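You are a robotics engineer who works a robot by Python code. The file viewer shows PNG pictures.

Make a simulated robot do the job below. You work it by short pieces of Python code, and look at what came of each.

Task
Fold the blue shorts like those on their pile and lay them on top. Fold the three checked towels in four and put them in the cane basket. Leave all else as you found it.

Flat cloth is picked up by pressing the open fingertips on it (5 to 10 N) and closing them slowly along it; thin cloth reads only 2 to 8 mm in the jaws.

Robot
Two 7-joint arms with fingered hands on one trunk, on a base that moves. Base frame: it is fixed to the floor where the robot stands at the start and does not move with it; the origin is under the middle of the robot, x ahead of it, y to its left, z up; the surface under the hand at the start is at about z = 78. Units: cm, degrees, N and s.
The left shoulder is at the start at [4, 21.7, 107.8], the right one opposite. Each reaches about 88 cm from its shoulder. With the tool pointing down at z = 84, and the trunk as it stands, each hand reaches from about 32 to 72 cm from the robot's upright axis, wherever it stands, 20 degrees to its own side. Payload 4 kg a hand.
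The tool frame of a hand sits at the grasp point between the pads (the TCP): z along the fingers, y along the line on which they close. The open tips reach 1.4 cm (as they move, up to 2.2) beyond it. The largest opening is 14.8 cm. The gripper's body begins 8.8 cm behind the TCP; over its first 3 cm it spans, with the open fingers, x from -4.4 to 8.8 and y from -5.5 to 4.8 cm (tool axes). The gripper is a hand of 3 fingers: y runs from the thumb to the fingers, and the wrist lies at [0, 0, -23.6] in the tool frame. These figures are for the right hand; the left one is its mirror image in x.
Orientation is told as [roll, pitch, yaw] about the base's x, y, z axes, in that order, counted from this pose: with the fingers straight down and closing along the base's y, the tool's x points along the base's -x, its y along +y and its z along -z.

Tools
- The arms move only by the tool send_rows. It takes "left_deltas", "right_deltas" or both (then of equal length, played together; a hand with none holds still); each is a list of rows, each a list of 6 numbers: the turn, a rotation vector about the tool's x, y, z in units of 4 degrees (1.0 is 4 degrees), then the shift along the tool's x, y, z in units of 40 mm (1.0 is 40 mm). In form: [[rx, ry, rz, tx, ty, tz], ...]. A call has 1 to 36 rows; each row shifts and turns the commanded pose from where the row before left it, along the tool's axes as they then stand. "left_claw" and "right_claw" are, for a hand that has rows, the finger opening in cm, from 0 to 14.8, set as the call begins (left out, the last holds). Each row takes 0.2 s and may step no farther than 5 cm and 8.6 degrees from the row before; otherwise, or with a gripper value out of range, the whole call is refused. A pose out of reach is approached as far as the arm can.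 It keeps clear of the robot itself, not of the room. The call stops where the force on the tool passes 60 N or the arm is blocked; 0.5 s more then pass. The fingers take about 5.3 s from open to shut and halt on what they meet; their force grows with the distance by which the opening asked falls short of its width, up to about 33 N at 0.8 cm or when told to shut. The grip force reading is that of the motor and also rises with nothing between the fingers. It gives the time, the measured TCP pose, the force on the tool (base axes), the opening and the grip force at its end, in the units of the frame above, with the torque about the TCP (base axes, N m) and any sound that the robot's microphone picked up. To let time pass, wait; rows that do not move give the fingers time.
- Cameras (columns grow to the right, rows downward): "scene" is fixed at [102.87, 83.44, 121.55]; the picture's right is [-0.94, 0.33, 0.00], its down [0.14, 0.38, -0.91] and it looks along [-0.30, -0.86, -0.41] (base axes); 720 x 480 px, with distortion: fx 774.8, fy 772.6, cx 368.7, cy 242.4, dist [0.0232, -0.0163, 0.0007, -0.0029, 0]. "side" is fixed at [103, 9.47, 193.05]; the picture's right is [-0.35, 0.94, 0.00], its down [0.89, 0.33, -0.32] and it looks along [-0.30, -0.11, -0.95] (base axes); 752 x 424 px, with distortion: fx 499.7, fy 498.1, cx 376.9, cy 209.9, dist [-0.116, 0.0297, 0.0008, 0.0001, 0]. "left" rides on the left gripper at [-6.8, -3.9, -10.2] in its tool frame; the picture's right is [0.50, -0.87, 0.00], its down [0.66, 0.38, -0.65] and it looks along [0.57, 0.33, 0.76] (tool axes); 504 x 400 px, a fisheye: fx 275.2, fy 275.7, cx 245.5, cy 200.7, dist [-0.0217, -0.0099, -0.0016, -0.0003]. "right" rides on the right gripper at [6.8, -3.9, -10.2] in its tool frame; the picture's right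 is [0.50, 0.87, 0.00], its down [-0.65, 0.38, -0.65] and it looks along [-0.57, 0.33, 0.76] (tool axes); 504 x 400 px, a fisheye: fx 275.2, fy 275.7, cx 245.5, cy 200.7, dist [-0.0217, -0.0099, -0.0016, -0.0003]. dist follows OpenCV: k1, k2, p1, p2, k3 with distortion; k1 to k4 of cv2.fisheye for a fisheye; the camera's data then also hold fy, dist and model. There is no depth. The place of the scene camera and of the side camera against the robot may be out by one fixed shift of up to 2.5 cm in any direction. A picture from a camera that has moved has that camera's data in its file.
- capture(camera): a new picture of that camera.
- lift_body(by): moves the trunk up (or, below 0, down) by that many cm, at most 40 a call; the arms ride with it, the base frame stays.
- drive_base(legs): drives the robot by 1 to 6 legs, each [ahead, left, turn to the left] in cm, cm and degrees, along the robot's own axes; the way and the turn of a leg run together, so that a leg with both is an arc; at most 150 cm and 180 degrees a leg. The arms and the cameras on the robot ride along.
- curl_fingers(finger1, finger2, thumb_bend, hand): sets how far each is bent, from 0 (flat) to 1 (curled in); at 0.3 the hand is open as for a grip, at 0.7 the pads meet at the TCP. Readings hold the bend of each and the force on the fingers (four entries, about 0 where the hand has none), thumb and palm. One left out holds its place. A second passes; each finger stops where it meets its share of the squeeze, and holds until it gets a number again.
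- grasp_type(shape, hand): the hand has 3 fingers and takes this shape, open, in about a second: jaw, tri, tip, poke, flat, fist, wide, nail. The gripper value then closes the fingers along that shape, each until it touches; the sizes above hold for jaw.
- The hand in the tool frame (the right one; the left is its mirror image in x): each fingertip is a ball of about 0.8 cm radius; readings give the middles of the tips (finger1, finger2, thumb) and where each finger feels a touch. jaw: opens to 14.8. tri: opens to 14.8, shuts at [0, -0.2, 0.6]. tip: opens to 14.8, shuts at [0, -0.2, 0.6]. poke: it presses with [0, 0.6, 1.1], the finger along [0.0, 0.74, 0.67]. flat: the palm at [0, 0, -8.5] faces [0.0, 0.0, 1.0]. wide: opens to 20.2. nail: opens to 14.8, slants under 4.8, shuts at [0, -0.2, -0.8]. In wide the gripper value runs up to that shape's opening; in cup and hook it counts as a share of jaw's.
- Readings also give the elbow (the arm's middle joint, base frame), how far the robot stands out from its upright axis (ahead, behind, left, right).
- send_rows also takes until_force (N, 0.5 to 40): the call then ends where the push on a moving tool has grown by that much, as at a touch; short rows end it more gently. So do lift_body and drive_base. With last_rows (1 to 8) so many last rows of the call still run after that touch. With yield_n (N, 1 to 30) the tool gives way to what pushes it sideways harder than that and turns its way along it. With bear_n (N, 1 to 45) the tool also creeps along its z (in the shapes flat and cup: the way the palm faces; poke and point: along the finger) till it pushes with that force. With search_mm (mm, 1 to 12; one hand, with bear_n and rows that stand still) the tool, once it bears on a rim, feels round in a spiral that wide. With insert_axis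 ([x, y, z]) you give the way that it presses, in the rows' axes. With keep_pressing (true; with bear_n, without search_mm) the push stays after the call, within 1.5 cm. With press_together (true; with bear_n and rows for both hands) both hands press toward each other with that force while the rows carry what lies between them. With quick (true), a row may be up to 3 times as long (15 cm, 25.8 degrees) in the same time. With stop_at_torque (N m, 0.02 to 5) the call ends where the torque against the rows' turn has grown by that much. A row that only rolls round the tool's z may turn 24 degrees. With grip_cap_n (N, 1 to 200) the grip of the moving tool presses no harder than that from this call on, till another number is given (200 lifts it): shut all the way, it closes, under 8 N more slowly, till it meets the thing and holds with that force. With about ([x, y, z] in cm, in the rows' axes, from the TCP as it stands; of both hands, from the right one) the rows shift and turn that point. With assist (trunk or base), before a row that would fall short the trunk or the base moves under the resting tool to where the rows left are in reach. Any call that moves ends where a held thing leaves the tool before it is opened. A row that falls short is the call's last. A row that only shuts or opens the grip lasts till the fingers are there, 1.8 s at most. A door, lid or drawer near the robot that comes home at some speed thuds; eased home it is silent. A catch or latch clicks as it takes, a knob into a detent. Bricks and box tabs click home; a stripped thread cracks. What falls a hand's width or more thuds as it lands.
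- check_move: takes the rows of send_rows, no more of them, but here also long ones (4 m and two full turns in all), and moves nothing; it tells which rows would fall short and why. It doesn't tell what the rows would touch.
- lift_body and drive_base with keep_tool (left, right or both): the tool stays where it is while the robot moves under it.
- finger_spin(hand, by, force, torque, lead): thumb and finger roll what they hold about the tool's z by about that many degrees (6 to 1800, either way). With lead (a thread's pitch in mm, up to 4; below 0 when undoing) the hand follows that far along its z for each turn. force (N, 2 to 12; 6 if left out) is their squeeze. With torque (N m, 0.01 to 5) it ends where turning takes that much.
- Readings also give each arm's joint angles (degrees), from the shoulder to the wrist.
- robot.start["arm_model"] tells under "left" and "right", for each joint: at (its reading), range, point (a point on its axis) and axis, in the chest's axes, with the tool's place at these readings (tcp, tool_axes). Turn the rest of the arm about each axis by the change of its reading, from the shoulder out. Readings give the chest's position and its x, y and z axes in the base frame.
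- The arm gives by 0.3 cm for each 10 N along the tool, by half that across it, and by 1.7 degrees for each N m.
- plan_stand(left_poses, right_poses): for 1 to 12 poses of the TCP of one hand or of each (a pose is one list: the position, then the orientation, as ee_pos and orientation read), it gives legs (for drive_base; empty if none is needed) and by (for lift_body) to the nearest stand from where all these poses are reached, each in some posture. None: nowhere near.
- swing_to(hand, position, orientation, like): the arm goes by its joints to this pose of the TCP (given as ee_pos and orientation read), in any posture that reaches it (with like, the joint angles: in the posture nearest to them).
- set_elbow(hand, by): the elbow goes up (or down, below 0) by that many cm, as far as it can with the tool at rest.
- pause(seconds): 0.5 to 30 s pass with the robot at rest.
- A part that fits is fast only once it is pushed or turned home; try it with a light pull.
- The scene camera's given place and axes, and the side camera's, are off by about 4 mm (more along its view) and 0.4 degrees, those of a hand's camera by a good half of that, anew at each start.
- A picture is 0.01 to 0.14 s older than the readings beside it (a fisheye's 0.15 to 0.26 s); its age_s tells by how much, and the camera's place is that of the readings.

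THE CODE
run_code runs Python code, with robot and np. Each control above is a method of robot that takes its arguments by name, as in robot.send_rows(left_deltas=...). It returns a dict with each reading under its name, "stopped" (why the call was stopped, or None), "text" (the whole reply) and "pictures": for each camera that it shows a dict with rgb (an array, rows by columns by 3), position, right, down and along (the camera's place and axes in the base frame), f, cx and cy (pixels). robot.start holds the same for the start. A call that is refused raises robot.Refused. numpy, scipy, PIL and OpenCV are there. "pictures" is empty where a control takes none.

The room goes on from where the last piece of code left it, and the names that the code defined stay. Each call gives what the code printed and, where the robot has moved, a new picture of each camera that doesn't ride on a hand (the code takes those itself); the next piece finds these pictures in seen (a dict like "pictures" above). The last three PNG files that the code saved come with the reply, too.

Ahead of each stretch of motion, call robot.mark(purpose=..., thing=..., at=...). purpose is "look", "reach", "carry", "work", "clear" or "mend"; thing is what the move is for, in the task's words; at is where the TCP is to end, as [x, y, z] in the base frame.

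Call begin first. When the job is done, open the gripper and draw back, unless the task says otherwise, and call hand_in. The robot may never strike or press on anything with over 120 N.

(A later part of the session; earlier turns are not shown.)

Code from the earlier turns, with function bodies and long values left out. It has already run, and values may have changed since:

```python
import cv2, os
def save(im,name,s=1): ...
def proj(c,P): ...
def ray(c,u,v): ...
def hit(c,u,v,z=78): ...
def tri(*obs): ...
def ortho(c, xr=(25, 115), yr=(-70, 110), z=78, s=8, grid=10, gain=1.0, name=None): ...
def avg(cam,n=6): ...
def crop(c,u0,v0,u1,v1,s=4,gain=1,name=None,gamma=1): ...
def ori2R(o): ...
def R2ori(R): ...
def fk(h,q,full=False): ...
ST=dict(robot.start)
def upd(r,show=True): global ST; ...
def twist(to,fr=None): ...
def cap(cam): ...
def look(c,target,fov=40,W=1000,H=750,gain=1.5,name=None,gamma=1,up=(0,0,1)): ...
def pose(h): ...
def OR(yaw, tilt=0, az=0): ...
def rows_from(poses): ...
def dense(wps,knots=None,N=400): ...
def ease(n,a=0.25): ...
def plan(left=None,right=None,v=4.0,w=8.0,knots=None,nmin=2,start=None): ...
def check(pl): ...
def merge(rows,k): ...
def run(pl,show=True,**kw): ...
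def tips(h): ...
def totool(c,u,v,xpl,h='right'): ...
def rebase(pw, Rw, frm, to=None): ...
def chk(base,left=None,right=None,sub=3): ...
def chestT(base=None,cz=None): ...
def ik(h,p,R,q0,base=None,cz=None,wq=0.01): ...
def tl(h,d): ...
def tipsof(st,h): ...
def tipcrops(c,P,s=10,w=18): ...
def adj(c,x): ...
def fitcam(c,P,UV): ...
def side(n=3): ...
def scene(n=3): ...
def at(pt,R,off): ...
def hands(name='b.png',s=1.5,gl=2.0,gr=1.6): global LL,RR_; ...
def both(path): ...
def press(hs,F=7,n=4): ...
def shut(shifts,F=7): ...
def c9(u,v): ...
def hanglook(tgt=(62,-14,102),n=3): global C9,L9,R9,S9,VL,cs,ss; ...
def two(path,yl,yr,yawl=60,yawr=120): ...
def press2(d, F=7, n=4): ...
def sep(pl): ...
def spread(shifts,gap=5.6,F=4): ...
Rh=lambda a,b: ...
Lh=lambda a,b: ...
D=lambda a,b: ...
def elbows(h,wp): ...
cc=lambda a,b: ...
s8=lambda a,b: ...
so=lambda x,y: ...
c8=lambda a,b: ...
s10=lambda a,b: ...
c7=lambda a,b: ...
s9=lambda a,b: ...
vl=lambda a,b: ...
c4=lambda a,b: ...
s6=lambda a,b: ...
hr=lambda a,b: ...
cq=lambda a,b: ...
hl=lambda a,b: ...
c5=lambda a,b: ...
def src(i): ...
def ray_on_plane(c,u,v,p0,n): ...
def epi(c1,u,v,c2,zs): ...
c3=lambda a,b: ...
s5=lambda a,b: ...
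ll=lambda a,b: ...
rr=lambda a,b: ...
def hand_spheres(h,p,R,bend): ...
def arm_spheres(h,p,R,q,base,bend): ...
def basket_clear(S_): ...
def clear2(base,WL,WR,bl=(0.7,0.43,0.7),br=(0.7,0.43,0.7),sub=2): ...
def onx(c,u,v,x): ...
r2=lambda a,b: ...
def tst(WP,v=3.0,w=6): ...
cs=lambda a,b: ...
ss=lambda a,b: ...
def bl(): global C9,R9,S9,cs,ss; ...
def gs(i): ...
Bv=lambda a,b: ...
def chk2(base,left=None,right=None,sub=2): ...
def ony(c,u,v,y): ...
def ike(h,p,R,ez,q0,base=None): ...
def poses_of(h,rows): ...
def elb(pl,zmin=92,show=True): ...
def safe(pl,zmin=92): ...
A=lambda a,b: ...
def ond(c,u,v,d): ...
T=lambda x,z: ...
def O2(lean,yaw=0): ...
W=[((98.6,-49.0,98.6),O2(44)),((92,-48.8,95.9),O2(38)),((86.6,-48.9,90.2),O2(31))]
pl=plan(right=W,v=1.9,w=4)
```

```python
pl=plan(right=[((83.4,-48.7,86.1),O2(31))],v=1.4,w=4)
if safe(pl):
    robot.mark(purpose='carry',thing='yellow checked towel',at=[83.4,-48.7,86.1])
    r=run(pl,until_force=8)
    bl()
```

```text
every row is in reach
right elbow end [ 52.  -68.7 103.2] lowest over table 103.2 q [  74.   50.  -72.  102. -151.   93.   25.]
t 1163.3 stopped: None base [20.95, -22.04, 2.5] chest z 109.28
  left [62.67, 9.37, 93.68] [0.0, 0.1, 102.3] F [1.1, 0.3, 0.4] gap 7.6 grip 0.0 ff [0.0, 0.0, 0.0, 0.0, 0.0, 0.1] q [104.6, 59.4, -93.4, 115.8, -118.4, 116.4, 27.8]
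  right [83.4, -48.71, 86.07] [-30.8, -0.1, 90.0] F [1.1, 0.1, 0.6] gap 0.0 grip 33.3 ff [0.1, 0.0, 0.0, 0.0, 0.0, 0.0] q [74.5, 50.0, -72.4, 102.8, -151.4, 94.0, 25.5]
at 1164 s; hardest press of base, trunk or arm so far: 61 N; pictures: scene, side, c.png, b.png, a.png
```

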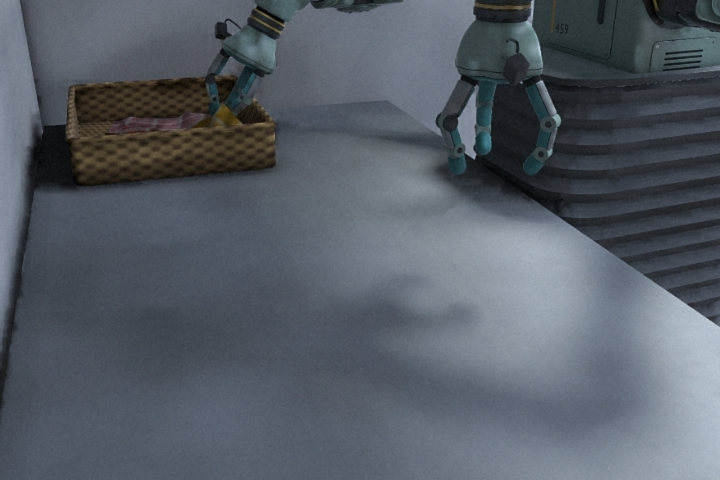

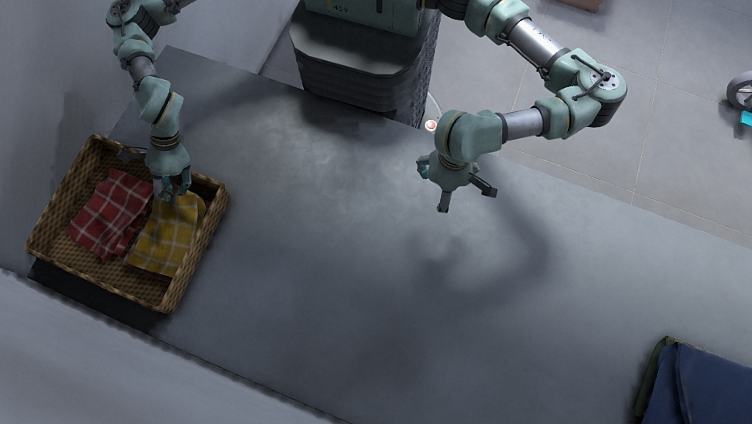

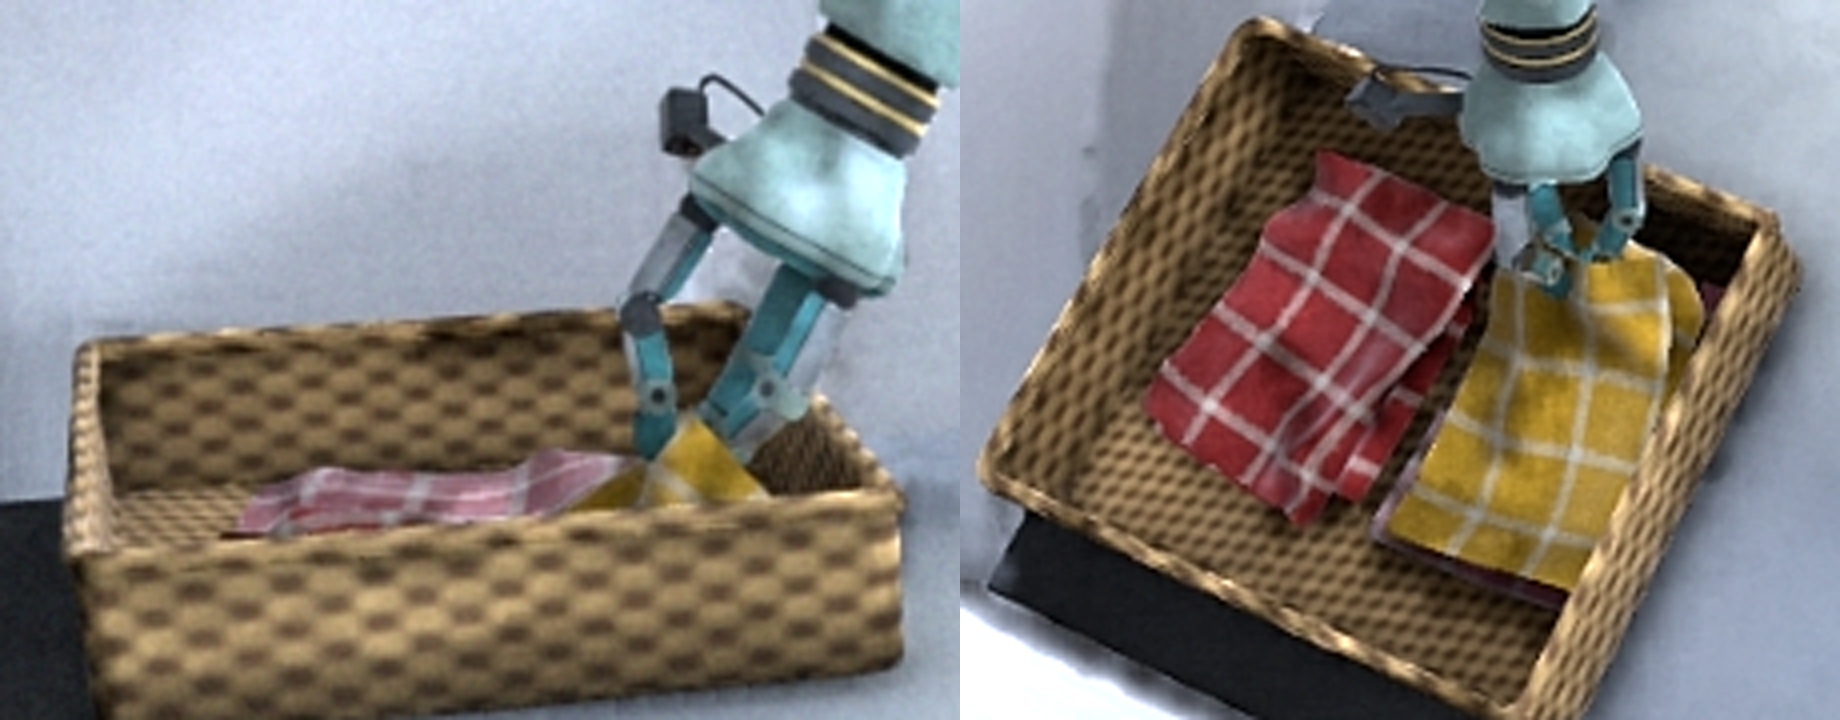

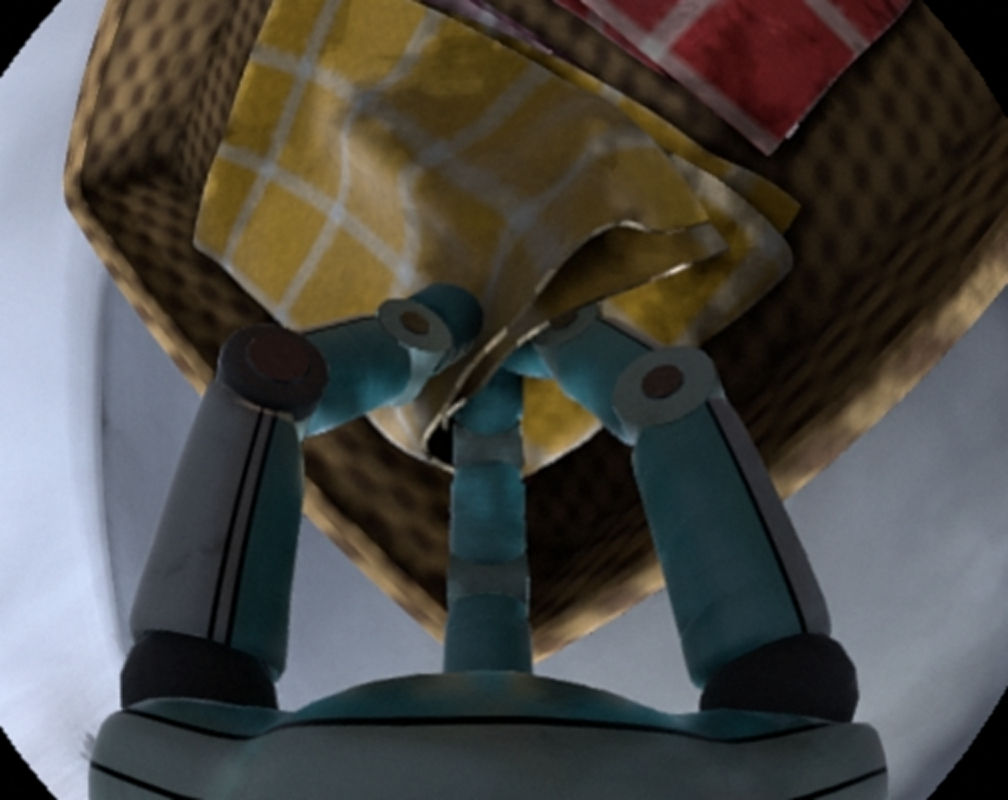

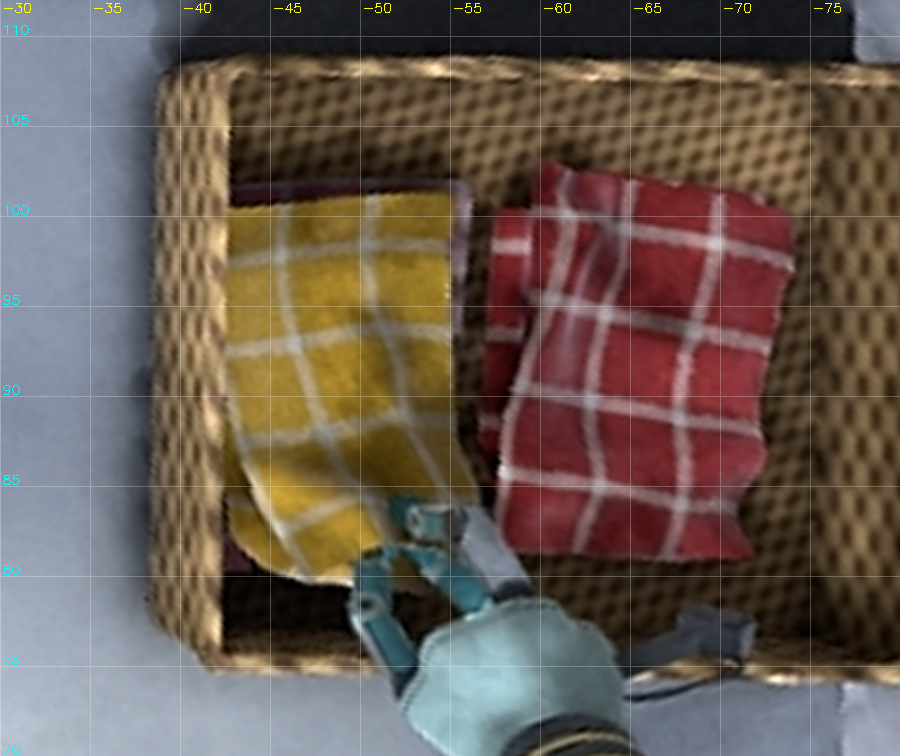

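```python
robot.mark(purpose='clear',thing='yellow checked towel',at=[80,-48.7,95])
upd(robot.curl_fingers(finger1=0.68,finger2=0.68,thumb_bend=0.5,hand='right'),False)
pl=plan(right=[((82.0,-48.7,88.6),O2(30)),((80,-48.7,95),O2(30))],v=1.6,w=4)
if safe(pl):
    r=run(pl)
    bl()
```

```text
every row is in reach
right elbow end [ 51.5 -69.9 108.4] lowest over table 103.5 q [  86.   53.  -72.  109. -147.  106.   22.]
t 1167.3 stopped: None base [20.96, -22.04, 2.5] chest z 109.28
  left [62.67, 9.36, 93.68] [0.0, 0.1, 102.3] F [0.9, 0.6, 0.5] gap 7.6 grip 0.1 ff [0.0, 0.1, 0.1, 0.0, 0.0, 0.0] q [104.6, 59.4, -93.4, 115.7, -118.4, 116.4, 27.8]
  right [79.94, -48.74, 94.96] [-30.2, -0.3, 90.1] F [0.1, 0.1, -0.4] gap 3.64 grip 0.1 ff [0.1, 0.1, 0.0, 0.1, 0.0, 0.0] q [85.6, 53.0, -71.8, 110.0, -146.9, 106.4, 22.4]
at 1167 s; hardest press of base, trunk or arm so far: 61 N; pictures: scene, side, c.png, b.png, a.png
```

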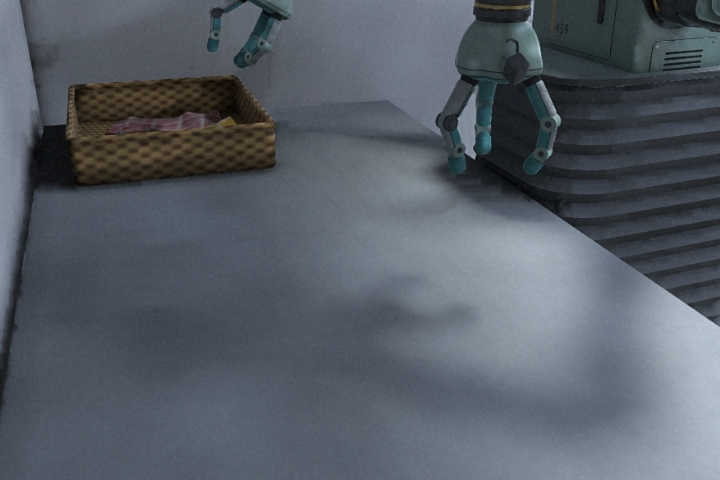

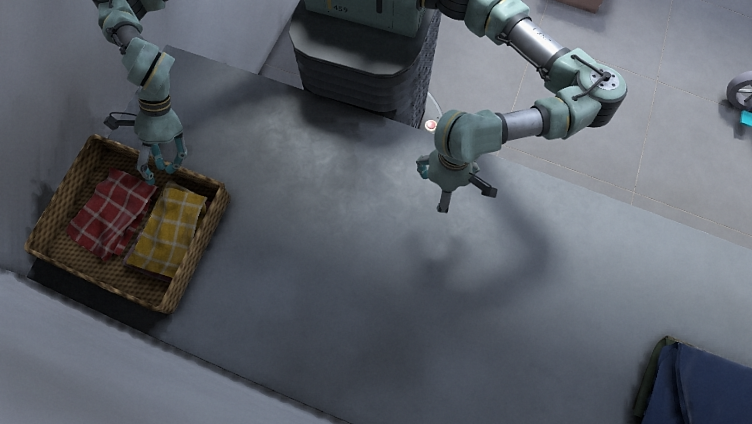

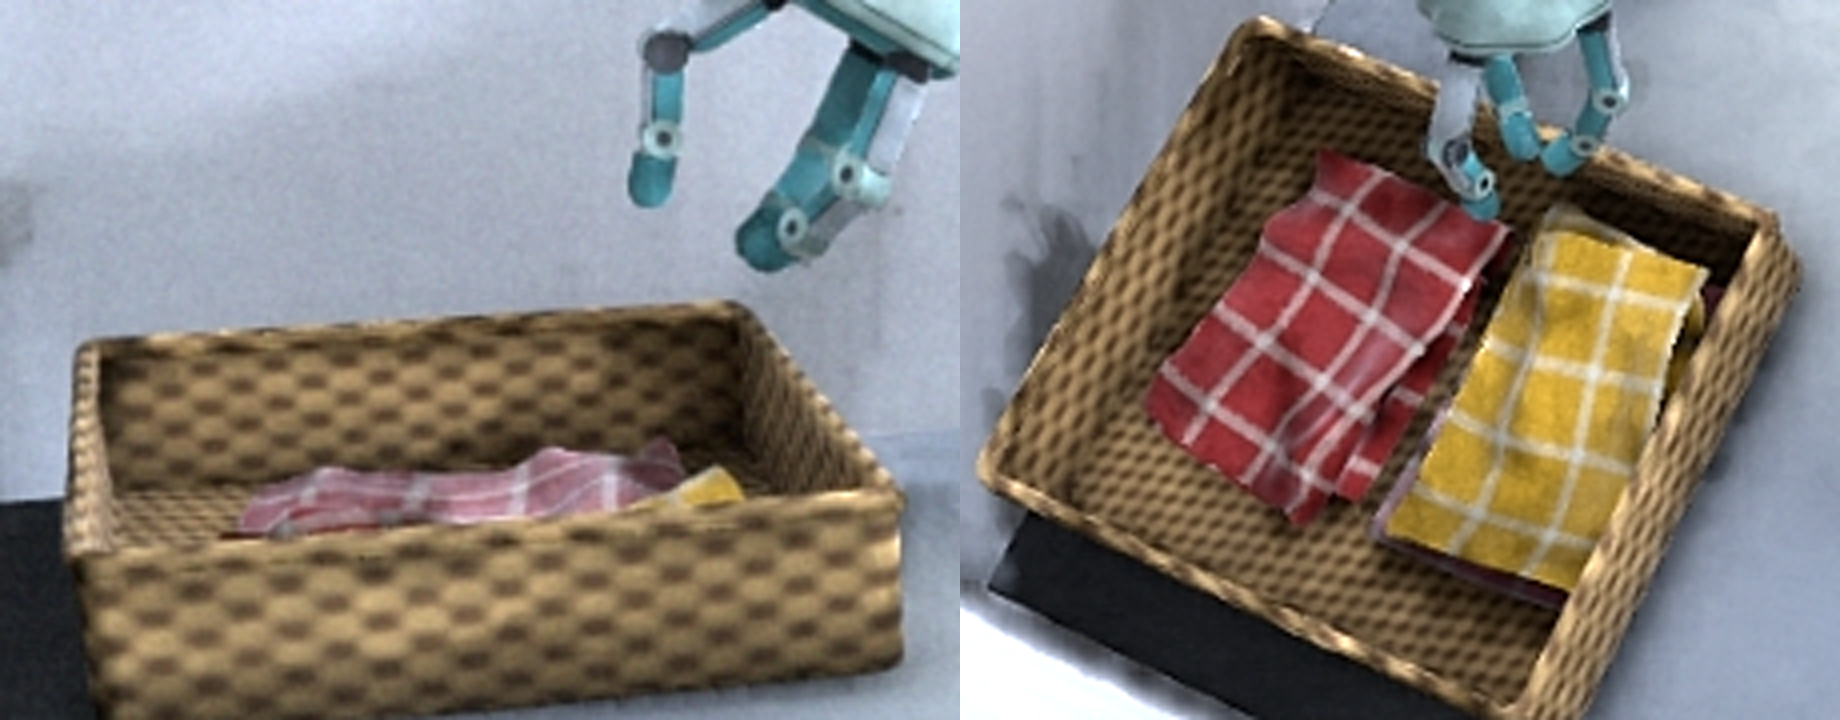

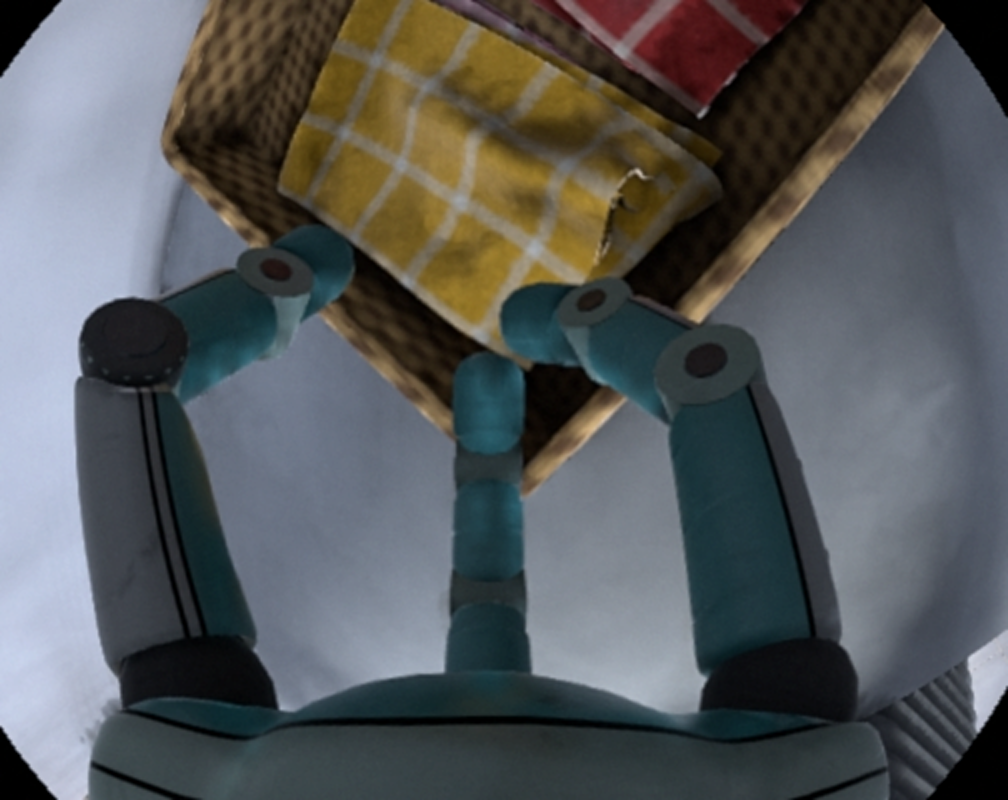

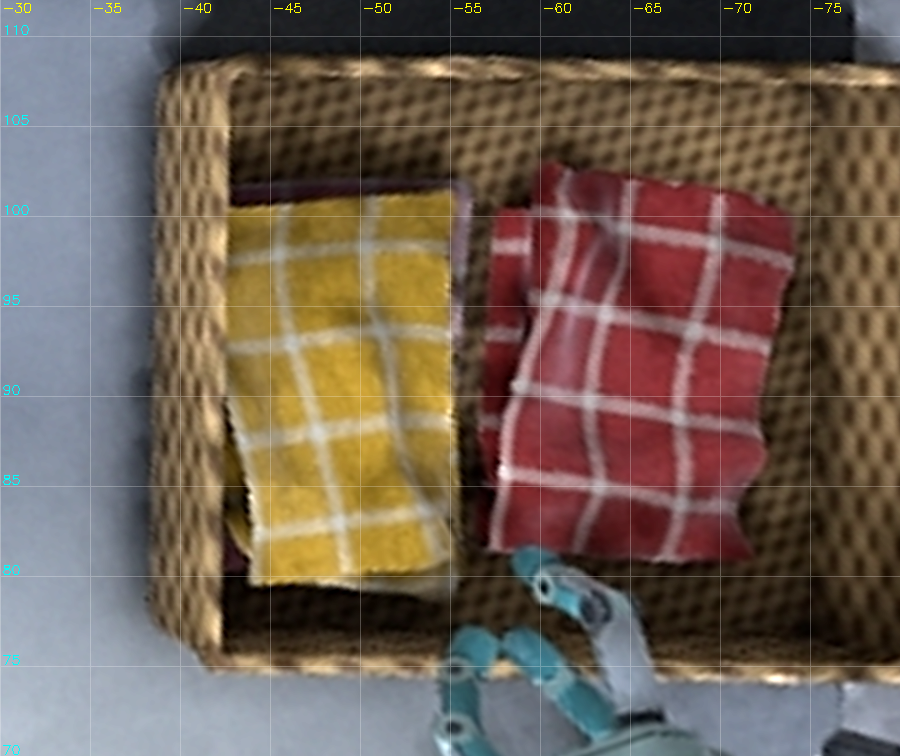

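```python
R9=avg('right',5);S9=side(5);C9=scene(5)
VR=look(R9,(86,-50,82),70,W=1100,H=1000,gain=2.0,name='a.png',up=(1,0,0))
VA=look(S9,(88,-49,82),14,W=1000,H=1000,gain=2.2,name='b.png',up=(1,0,0))
VB=look(C9,(88,-49,84),14,W=1000,H=600,gain=2.2,name='c.png')
```

```text
at 1167 s; hardest press of base, trunk or arm so far: 61 N; pictures: a.png, b.png, c.png
```

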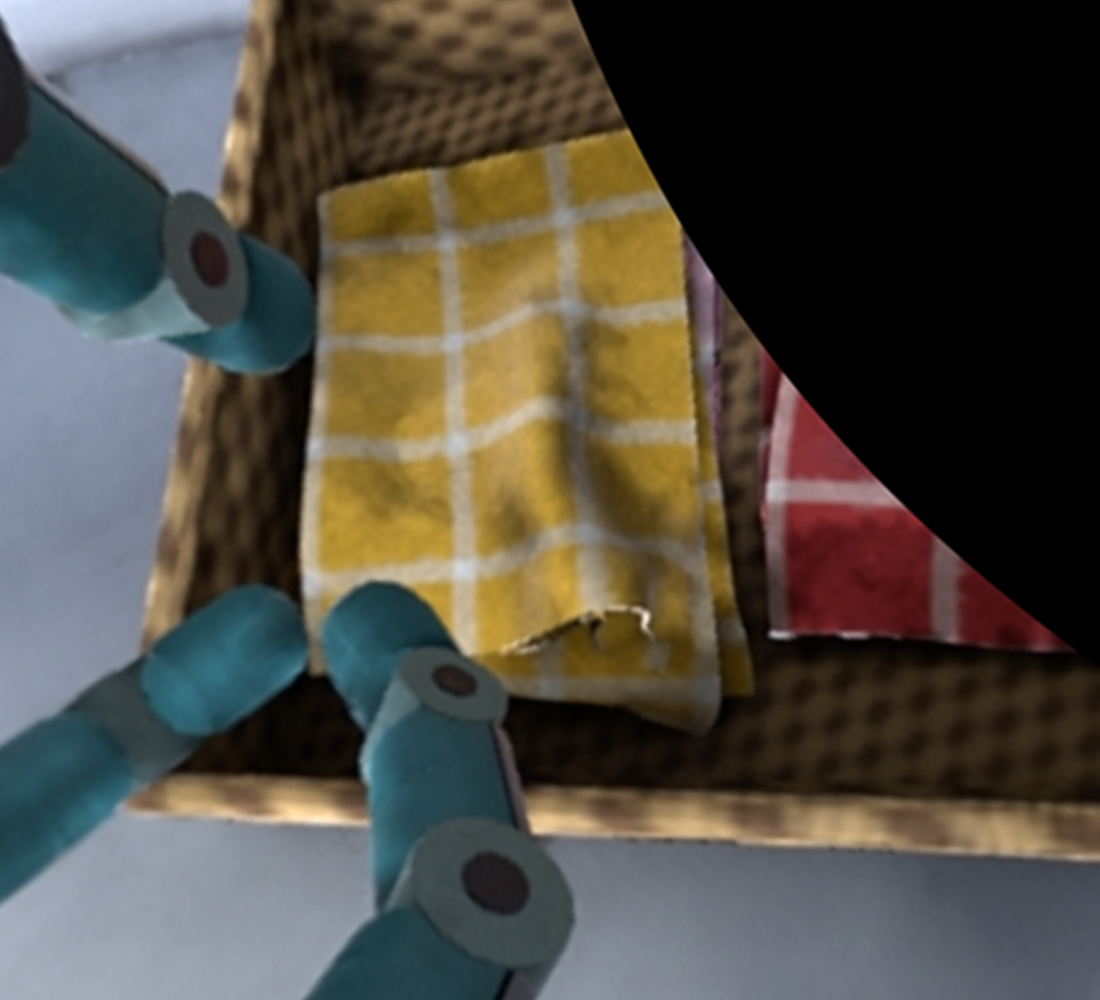

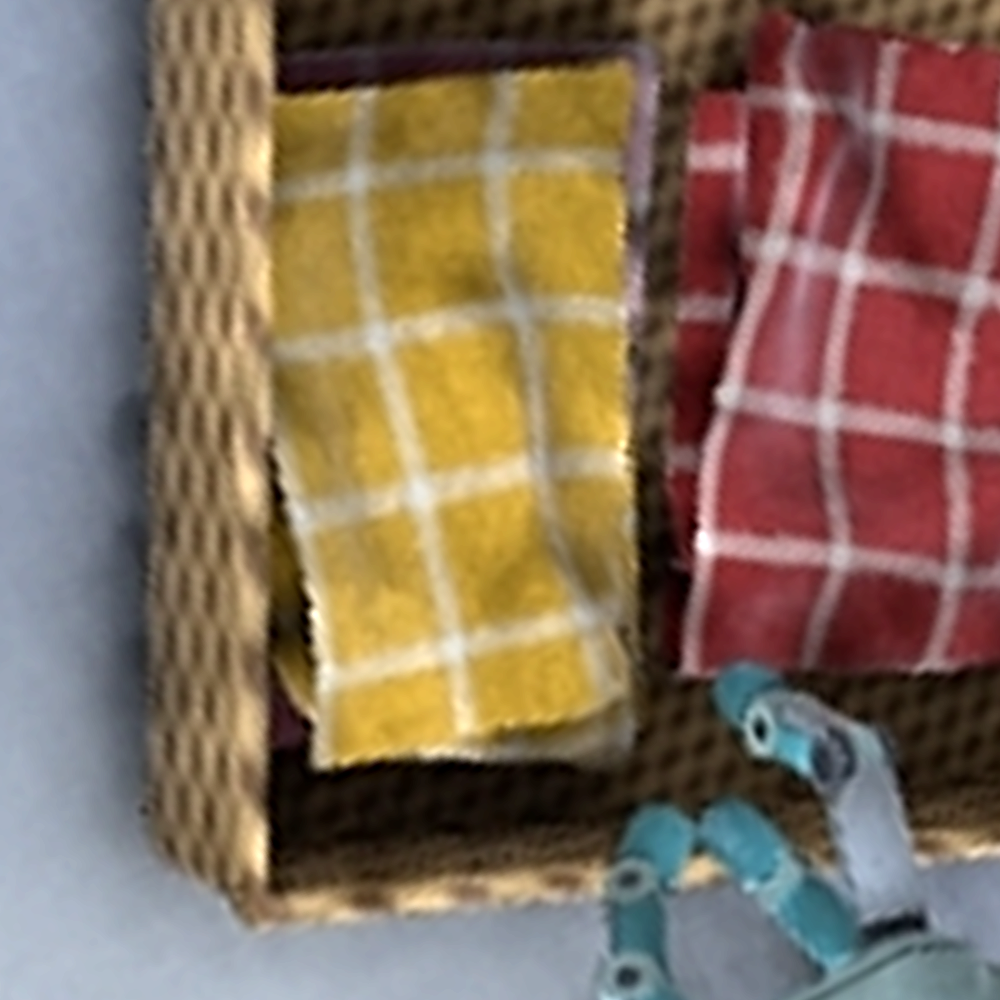

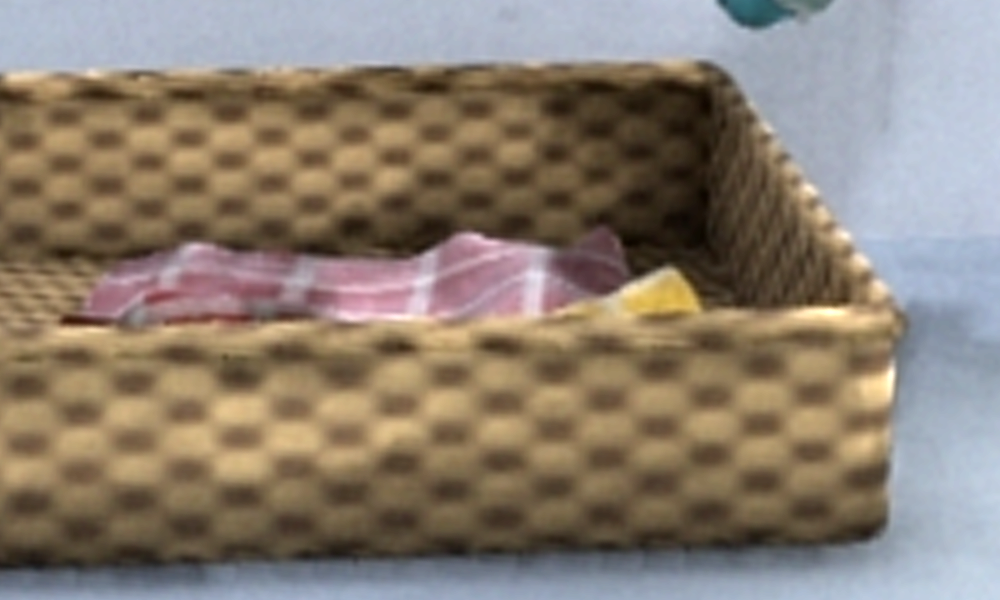

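```python
pairs={'r1c1':((447,240),(357,180)),'r1c2':((562,217),(496,165)),'r2c1':((455,343),(378,338)),'r2c2':((572,313),(519,311)),'r3c1':((457,444),(419,492)),'r3c2':((578,420),(540,466)),'r4c1':((464,571),(456,648)),'r4c2':((588,537),(584,612)),'r4c0':((314,587),(328,680)),'r3c0':((316,447),(302,520)),'end c2':((600,612),(605,705)),'r3e':((696,430),(625,461)),'r2e':((685,308),(628,310)),'fold c1':((437,170),(367,90))}
for k,(a,b) in pairs.items():
    p,e=tri((VR,*a),(VA,*b));print(k,p.round(1),round(e[0],2))
print('peak',tri((VB,668,267),(VR,632,609)))
print('red corner',tri((VR,772,636),(VA,688,672)),tri((VR,775,490),(VA,706,544)))
```

```text
r1c1 [ 98.  -45.2  80.1] 0.12
r1c2 [ 98.3 -50.   80. ] 0.09
r2c1 [ 93.1 -45.8  80.2] 0.11
r2c2 [ 93.7 -50.5  80.5] 0.01
r3c1 [ 88.4 -46.5  81.5] 0.08
r3c2 [ 89.  -50.8  81.4] 0.07
r4c1 [ 83.6 -47.3  82.5] 0.07
r4c2 [ 84.4 -51.4  83. ] 0.02
r4c0 [ 83.1 -42.5  83.3] 0.09
r3c0 [ 88.1 -41.9  83. ] 0.16
end c2 [ 81.8 -51.8  83.9] 0.19
r3e [ 88.8 -54.7  80. ] 0.09
r2e [ 93.6 -54.6  80.1] 0.01
fold c1 [100.7 -45.   81.1] 0.07
peak (array([ 81.81, -52.79,  84.01]), [0.17441482864477567, 0.1744148286448022])
red corner (array([ 81.68, -56.71,  80.34]), [0.08289932717986874, 0.08289932717985367]) (array([ 86.05, -57.06,  81.02]), [0.07750164689683531, 0.07750164689686011])
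at 1167 s; hardest press of base, trunk or arm so far: 61 N; pictures: none, as the robot has not moved
```

```python
R9=avg('right',10)
print(R9['position'])
V=look(R9,(83,-52,82),32,W=1200,H=1100,gain=2.2,up=(1,0,0))
im=V['rgb'].astype(float);im=np.clip(im+1.2*(im-cv2.GaussianBlur(im,(0,0),14)),0,255).astype(np.uint8);save(im,'a.png');VZ=V
```

```text
[ 78.23 -55.6  105.71]
at 1167 s; hardest press of base, trunk or arm so far: 61 N; pictures: a.png
```

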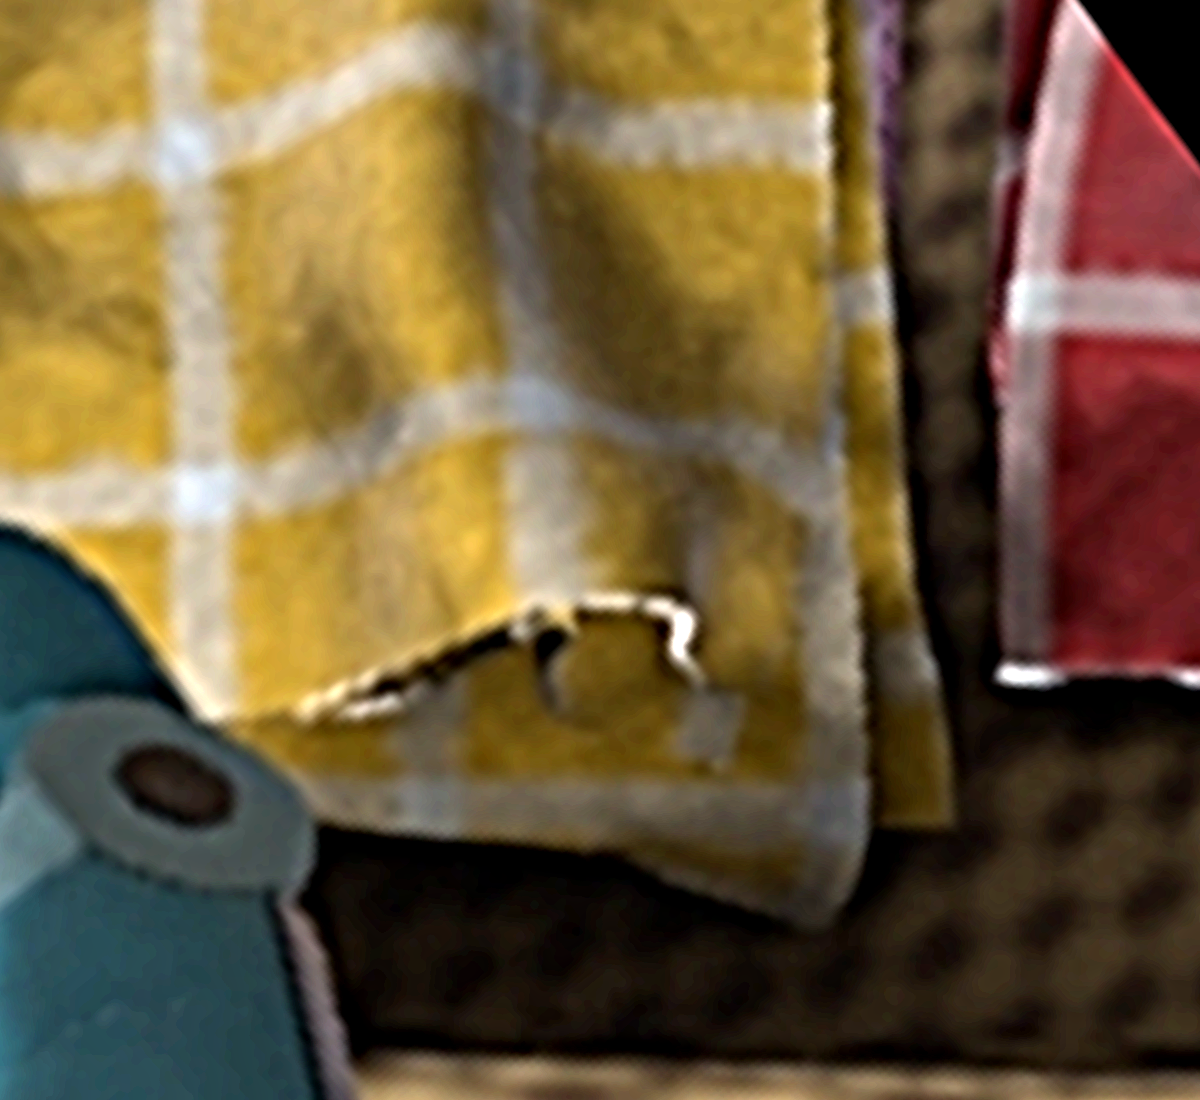

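```python
pL,RL=pose('left');tl_=(tips('left')-pL)@RL;print(tl_.round(2),ST['left_bend'],ST['left_finger_gap'])
R_=O2(8)
tt=tl_.copy();tt[:,0]*=-1
mid=(tt[0]+tt[1])/2
tgt=np.array([85.3,-47.5,80.6]);P=tgt-R_@mid;print(P,(P+tt@R_.T).round(1))
print([round(basket_clear(hand_spheres('right',P+[0,0,dz],R_,b)),2) for b in [(0.49,)*3,(0.45,)*3] for dz in (0,3,6)])
pl=plan(right=[(P+[-1,0,10],O2(12)),(P+[0,0,4.5],R_),(P+[0,0,-0.5],R_)],v=2,w=5);print(safe(pl))
```

```text
[[-3.98  2.24  0.58]
 [ 4.12  2.31  0.53]
 [ 0.02 -4.63  0.6 ]] [0.49, 0.49, 0.49] 7.6
[ 87.48 -47.57  81.47] [[ 85.3 -51.6  80.6]
 [ 85.3 -43.4  80.6]
 [ 92.1 -47.6  81.5]]
[np.float64(1.82), np.float64(2.39), np.float64(3.24), np.float64(1.56), np.float64(1.96), np.float64(2.87)]
every row is in reach
right elbow end [ 58.8 -59.2 104.1] lowest over table 104.1 q [  80.   32.  -78.   61. -137.  102.   -1.]
True
at 1167 s; hardest press of base, trunk or arm so far: 61 N; pictures: scene, side
```

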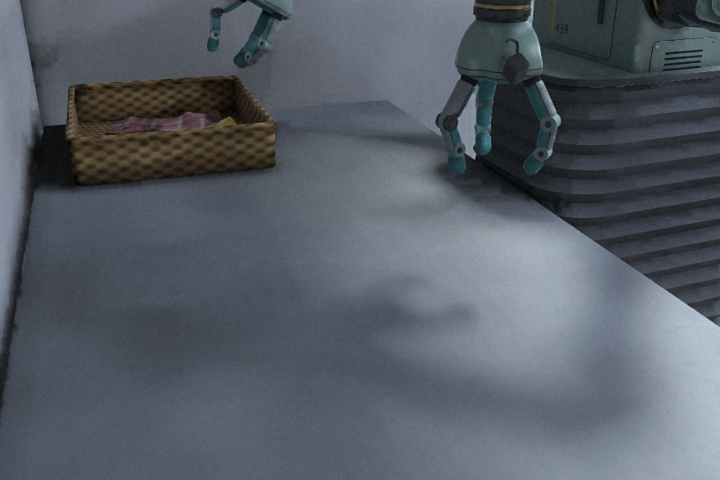

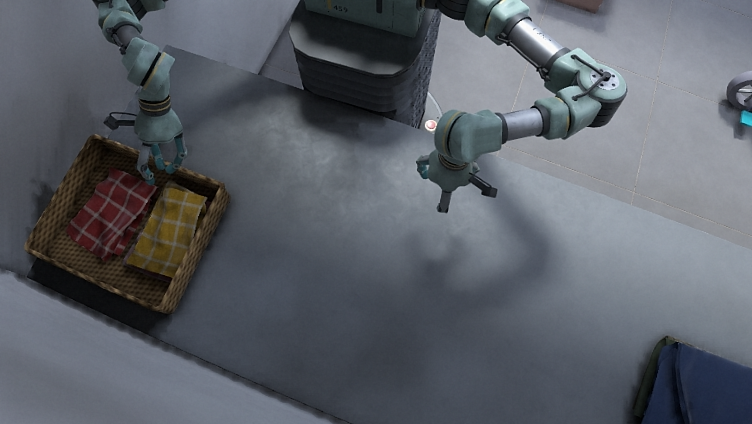

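```python
P=np.array([87.4,-47.3,81.5])
pl=plan(right=[(P+[-1.2,-0.2,9],O2(13)),(P+[0,0,3.2],R_)],v=2.4,w=5)
robot.mark(purpose='work',thing='yellow checked towel',at=P.tolist())
r=run(pl,right_claw=6.2,show=False)
print(r['stopped'],pose('right')[0],tips('right').round(1))
if not r['stopped']:
    d=tl('right',np.array([0,0,-0.4]))
    print(d)
    rws=[list(d)]*11 if len(d)==6 else None
    r=upd(robot.send_rows(right_deltas=rws,right_claw=8.3,until_force=3.5))
    print(tips('right').round(1))
    bl()
```

```text
None [ 87.41 -47.37  84.64] [[ 85.5 -50.8  83.8]
 [ 85.6 -44.1  83.8]
 [ 91.3 -47.4  84.6]]
[0, 0, 0, -0.0005235963831419582, 0.013917119320963265, 0.0990254494391903]
t 1172.3 stopped: stopped in row 11 (right hand): the force on the tool changed by as much as was asked; the commanded pose now lies on the row's line, as far along as the tool got base [20.96, -22.04, 2.5] chest z 109.28
  left [62.66, 9.42, 93.66] [0.0, 0.2, 102.3] F [1.0, 0.4, 0.1] gap 7.6 grip 0.1 ff [0.1, 0.0, 0.0, 0.1, 0.0, 0.0] q [104.6, 59.4, -93.4, 115.8, -118.4, 116.4, 27.8]
  right [87.42, -47.38, 81.15] [-7.9, 0.3, 89.9] F [0.4, 0.2, 1.9] gap 8.28 grip 0.1 ff [0.0, 0.0, 0.1, 0.0, 0.0, 0.0] q [80.6, 32.3, -79.2, 63.2, -136.0, 102.2, 0.6]
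[[ 85.1 -51.7  80.2]
 [ 85.1 -43.   80.2]
 [ 92.4 -47.3  81.2]]
at 1172 s; hardest press of base, trunk or arm so far: 61 N; pictures: scene, side, c.png, b.png, a.png
```

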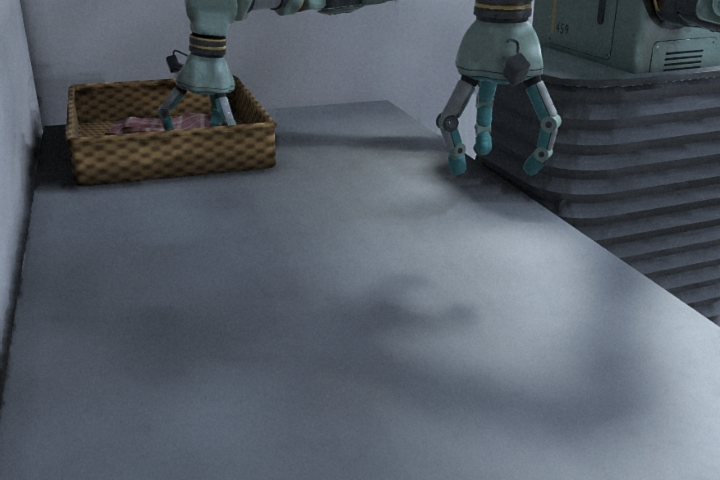

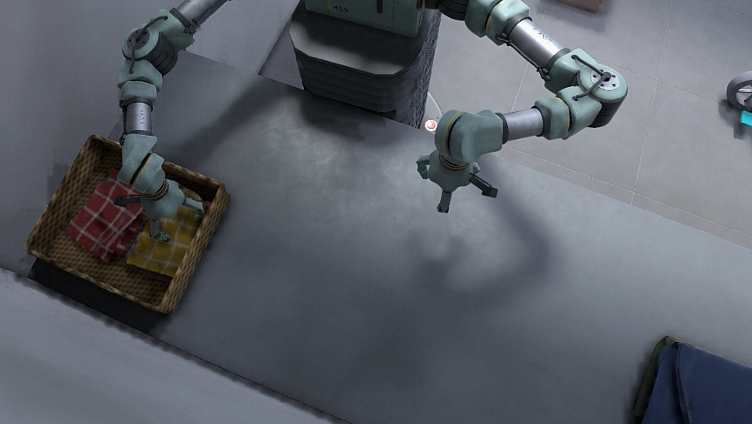

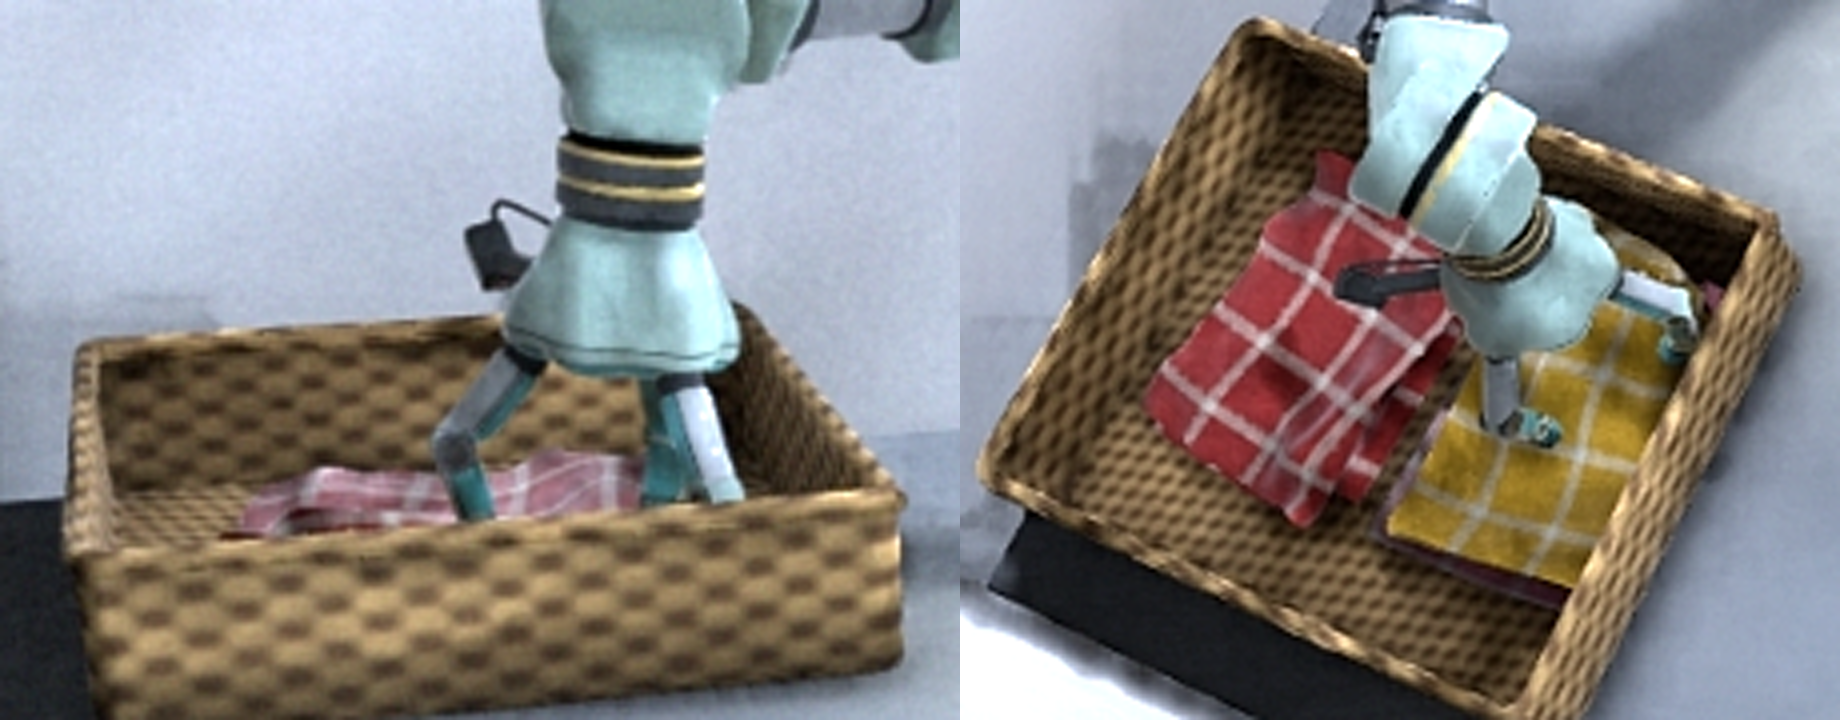

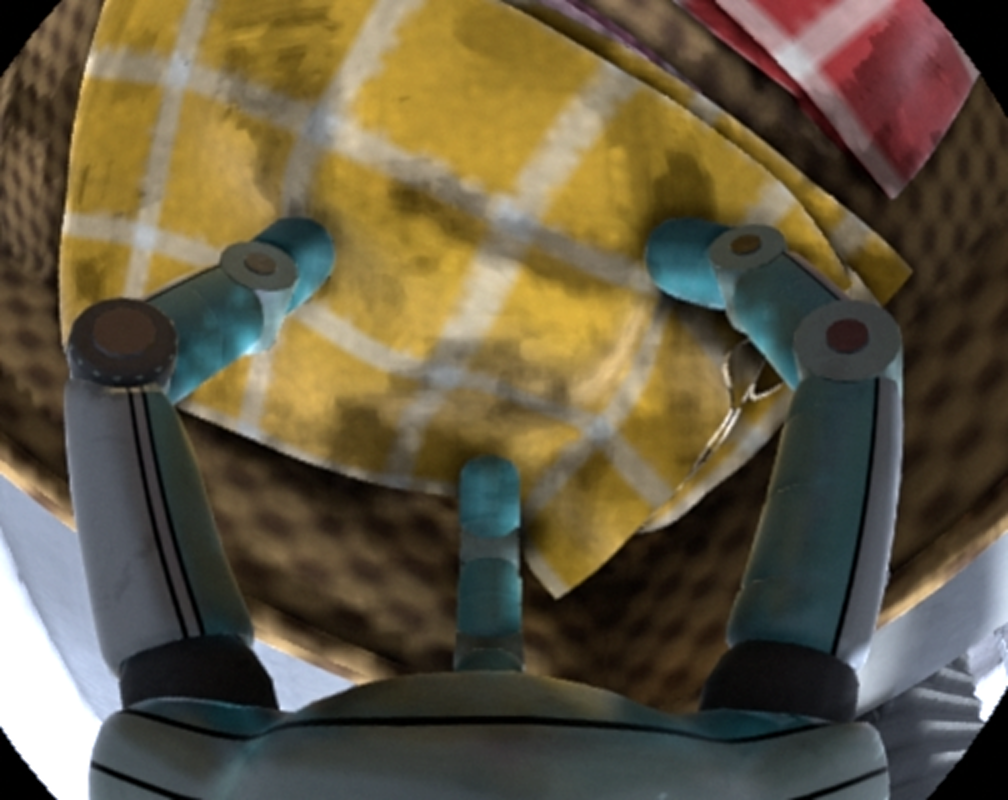

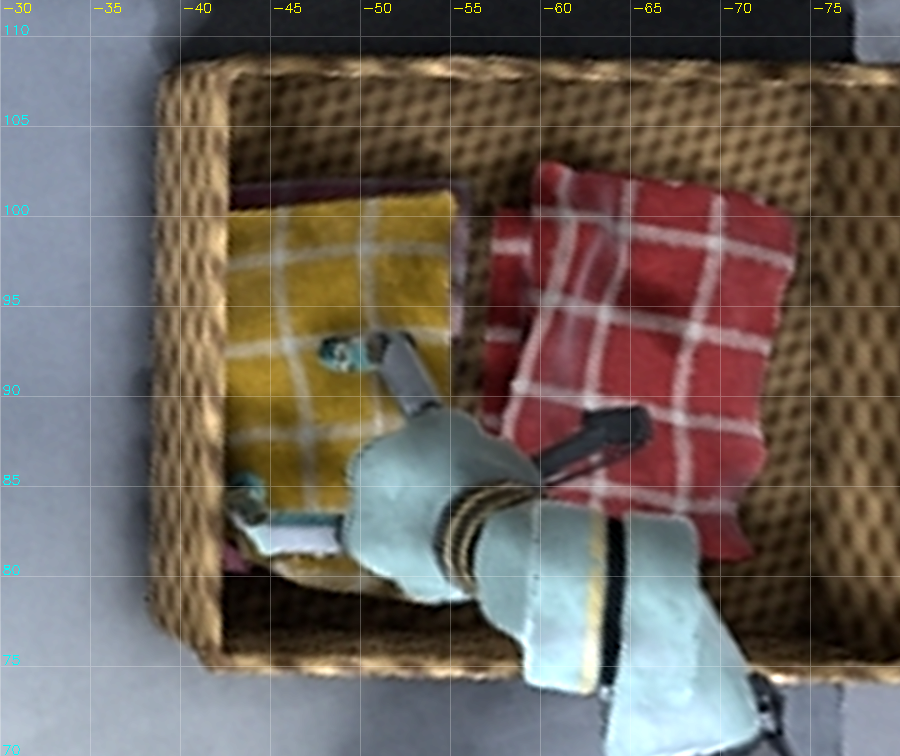

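```python
pl=plan(right=[((87.2,-47.4,86),O2(8)),((85,-47.4,92),O2(14)),((80,-47.4,97),O2(22))],v=2.6,w=5)
if safe(pl):
    robot.mark(purpose='clear',thing='yellow checked towel',at=[80,-47.4,97])
    r=run(pl)
    R9=avg('right',5);S9=side(5);C9=scene(5)
    VR=look(R9,(86,-50,82),70,W=1100,H=1000,gain=2.0,name='a.png',up=(1,0,0))
    VA=look(S9,(88,-49,82),14,W=1000,H=1000,gain=2.2,name='b.png',up=(1,0,0))
    VB=look(C9,(88,-49,84),14,W=1000,H=600,gain=2.2,name='c.png')
```

```text
every row is in reach
right elbow end [ 53.6 -67.7 111.2] lowest over table 105.0 q [  92.   48.  -76.  100. -141.  113.   16.]
t 1174.7 stopped: None base [20.96, -22.04, 2.5] chest z 109.28
  left [62.67, 9.37, 93.68] [0.0, 0.1, 102.3] F [0.7, 0.3, 0.2] gap 7.6 grip 0.1 ff [0.0, 0.1, 0.0, 0.0, 0.1, 0.0] q [104.6, 59.4, -93.4, 115.7, -118.4, 116.4, 27.8]
  right [79.93, -47.39, 96.98] [-22.2, -0.1, 89.9] F [0.6, 1.0, 0.0] gap 8.3 grip 0.0 ff [0.1, 0.0, 0.0, 0.0, 0.1, 0.0] q [93.3, 48.3, -76.6, 101.7, -139.8, 112.3, 17.1]
at 1175 s; hardest press of base, trunk or arm so far: 61 N; pictures: scene, side, a.png, b.png, c.png
```

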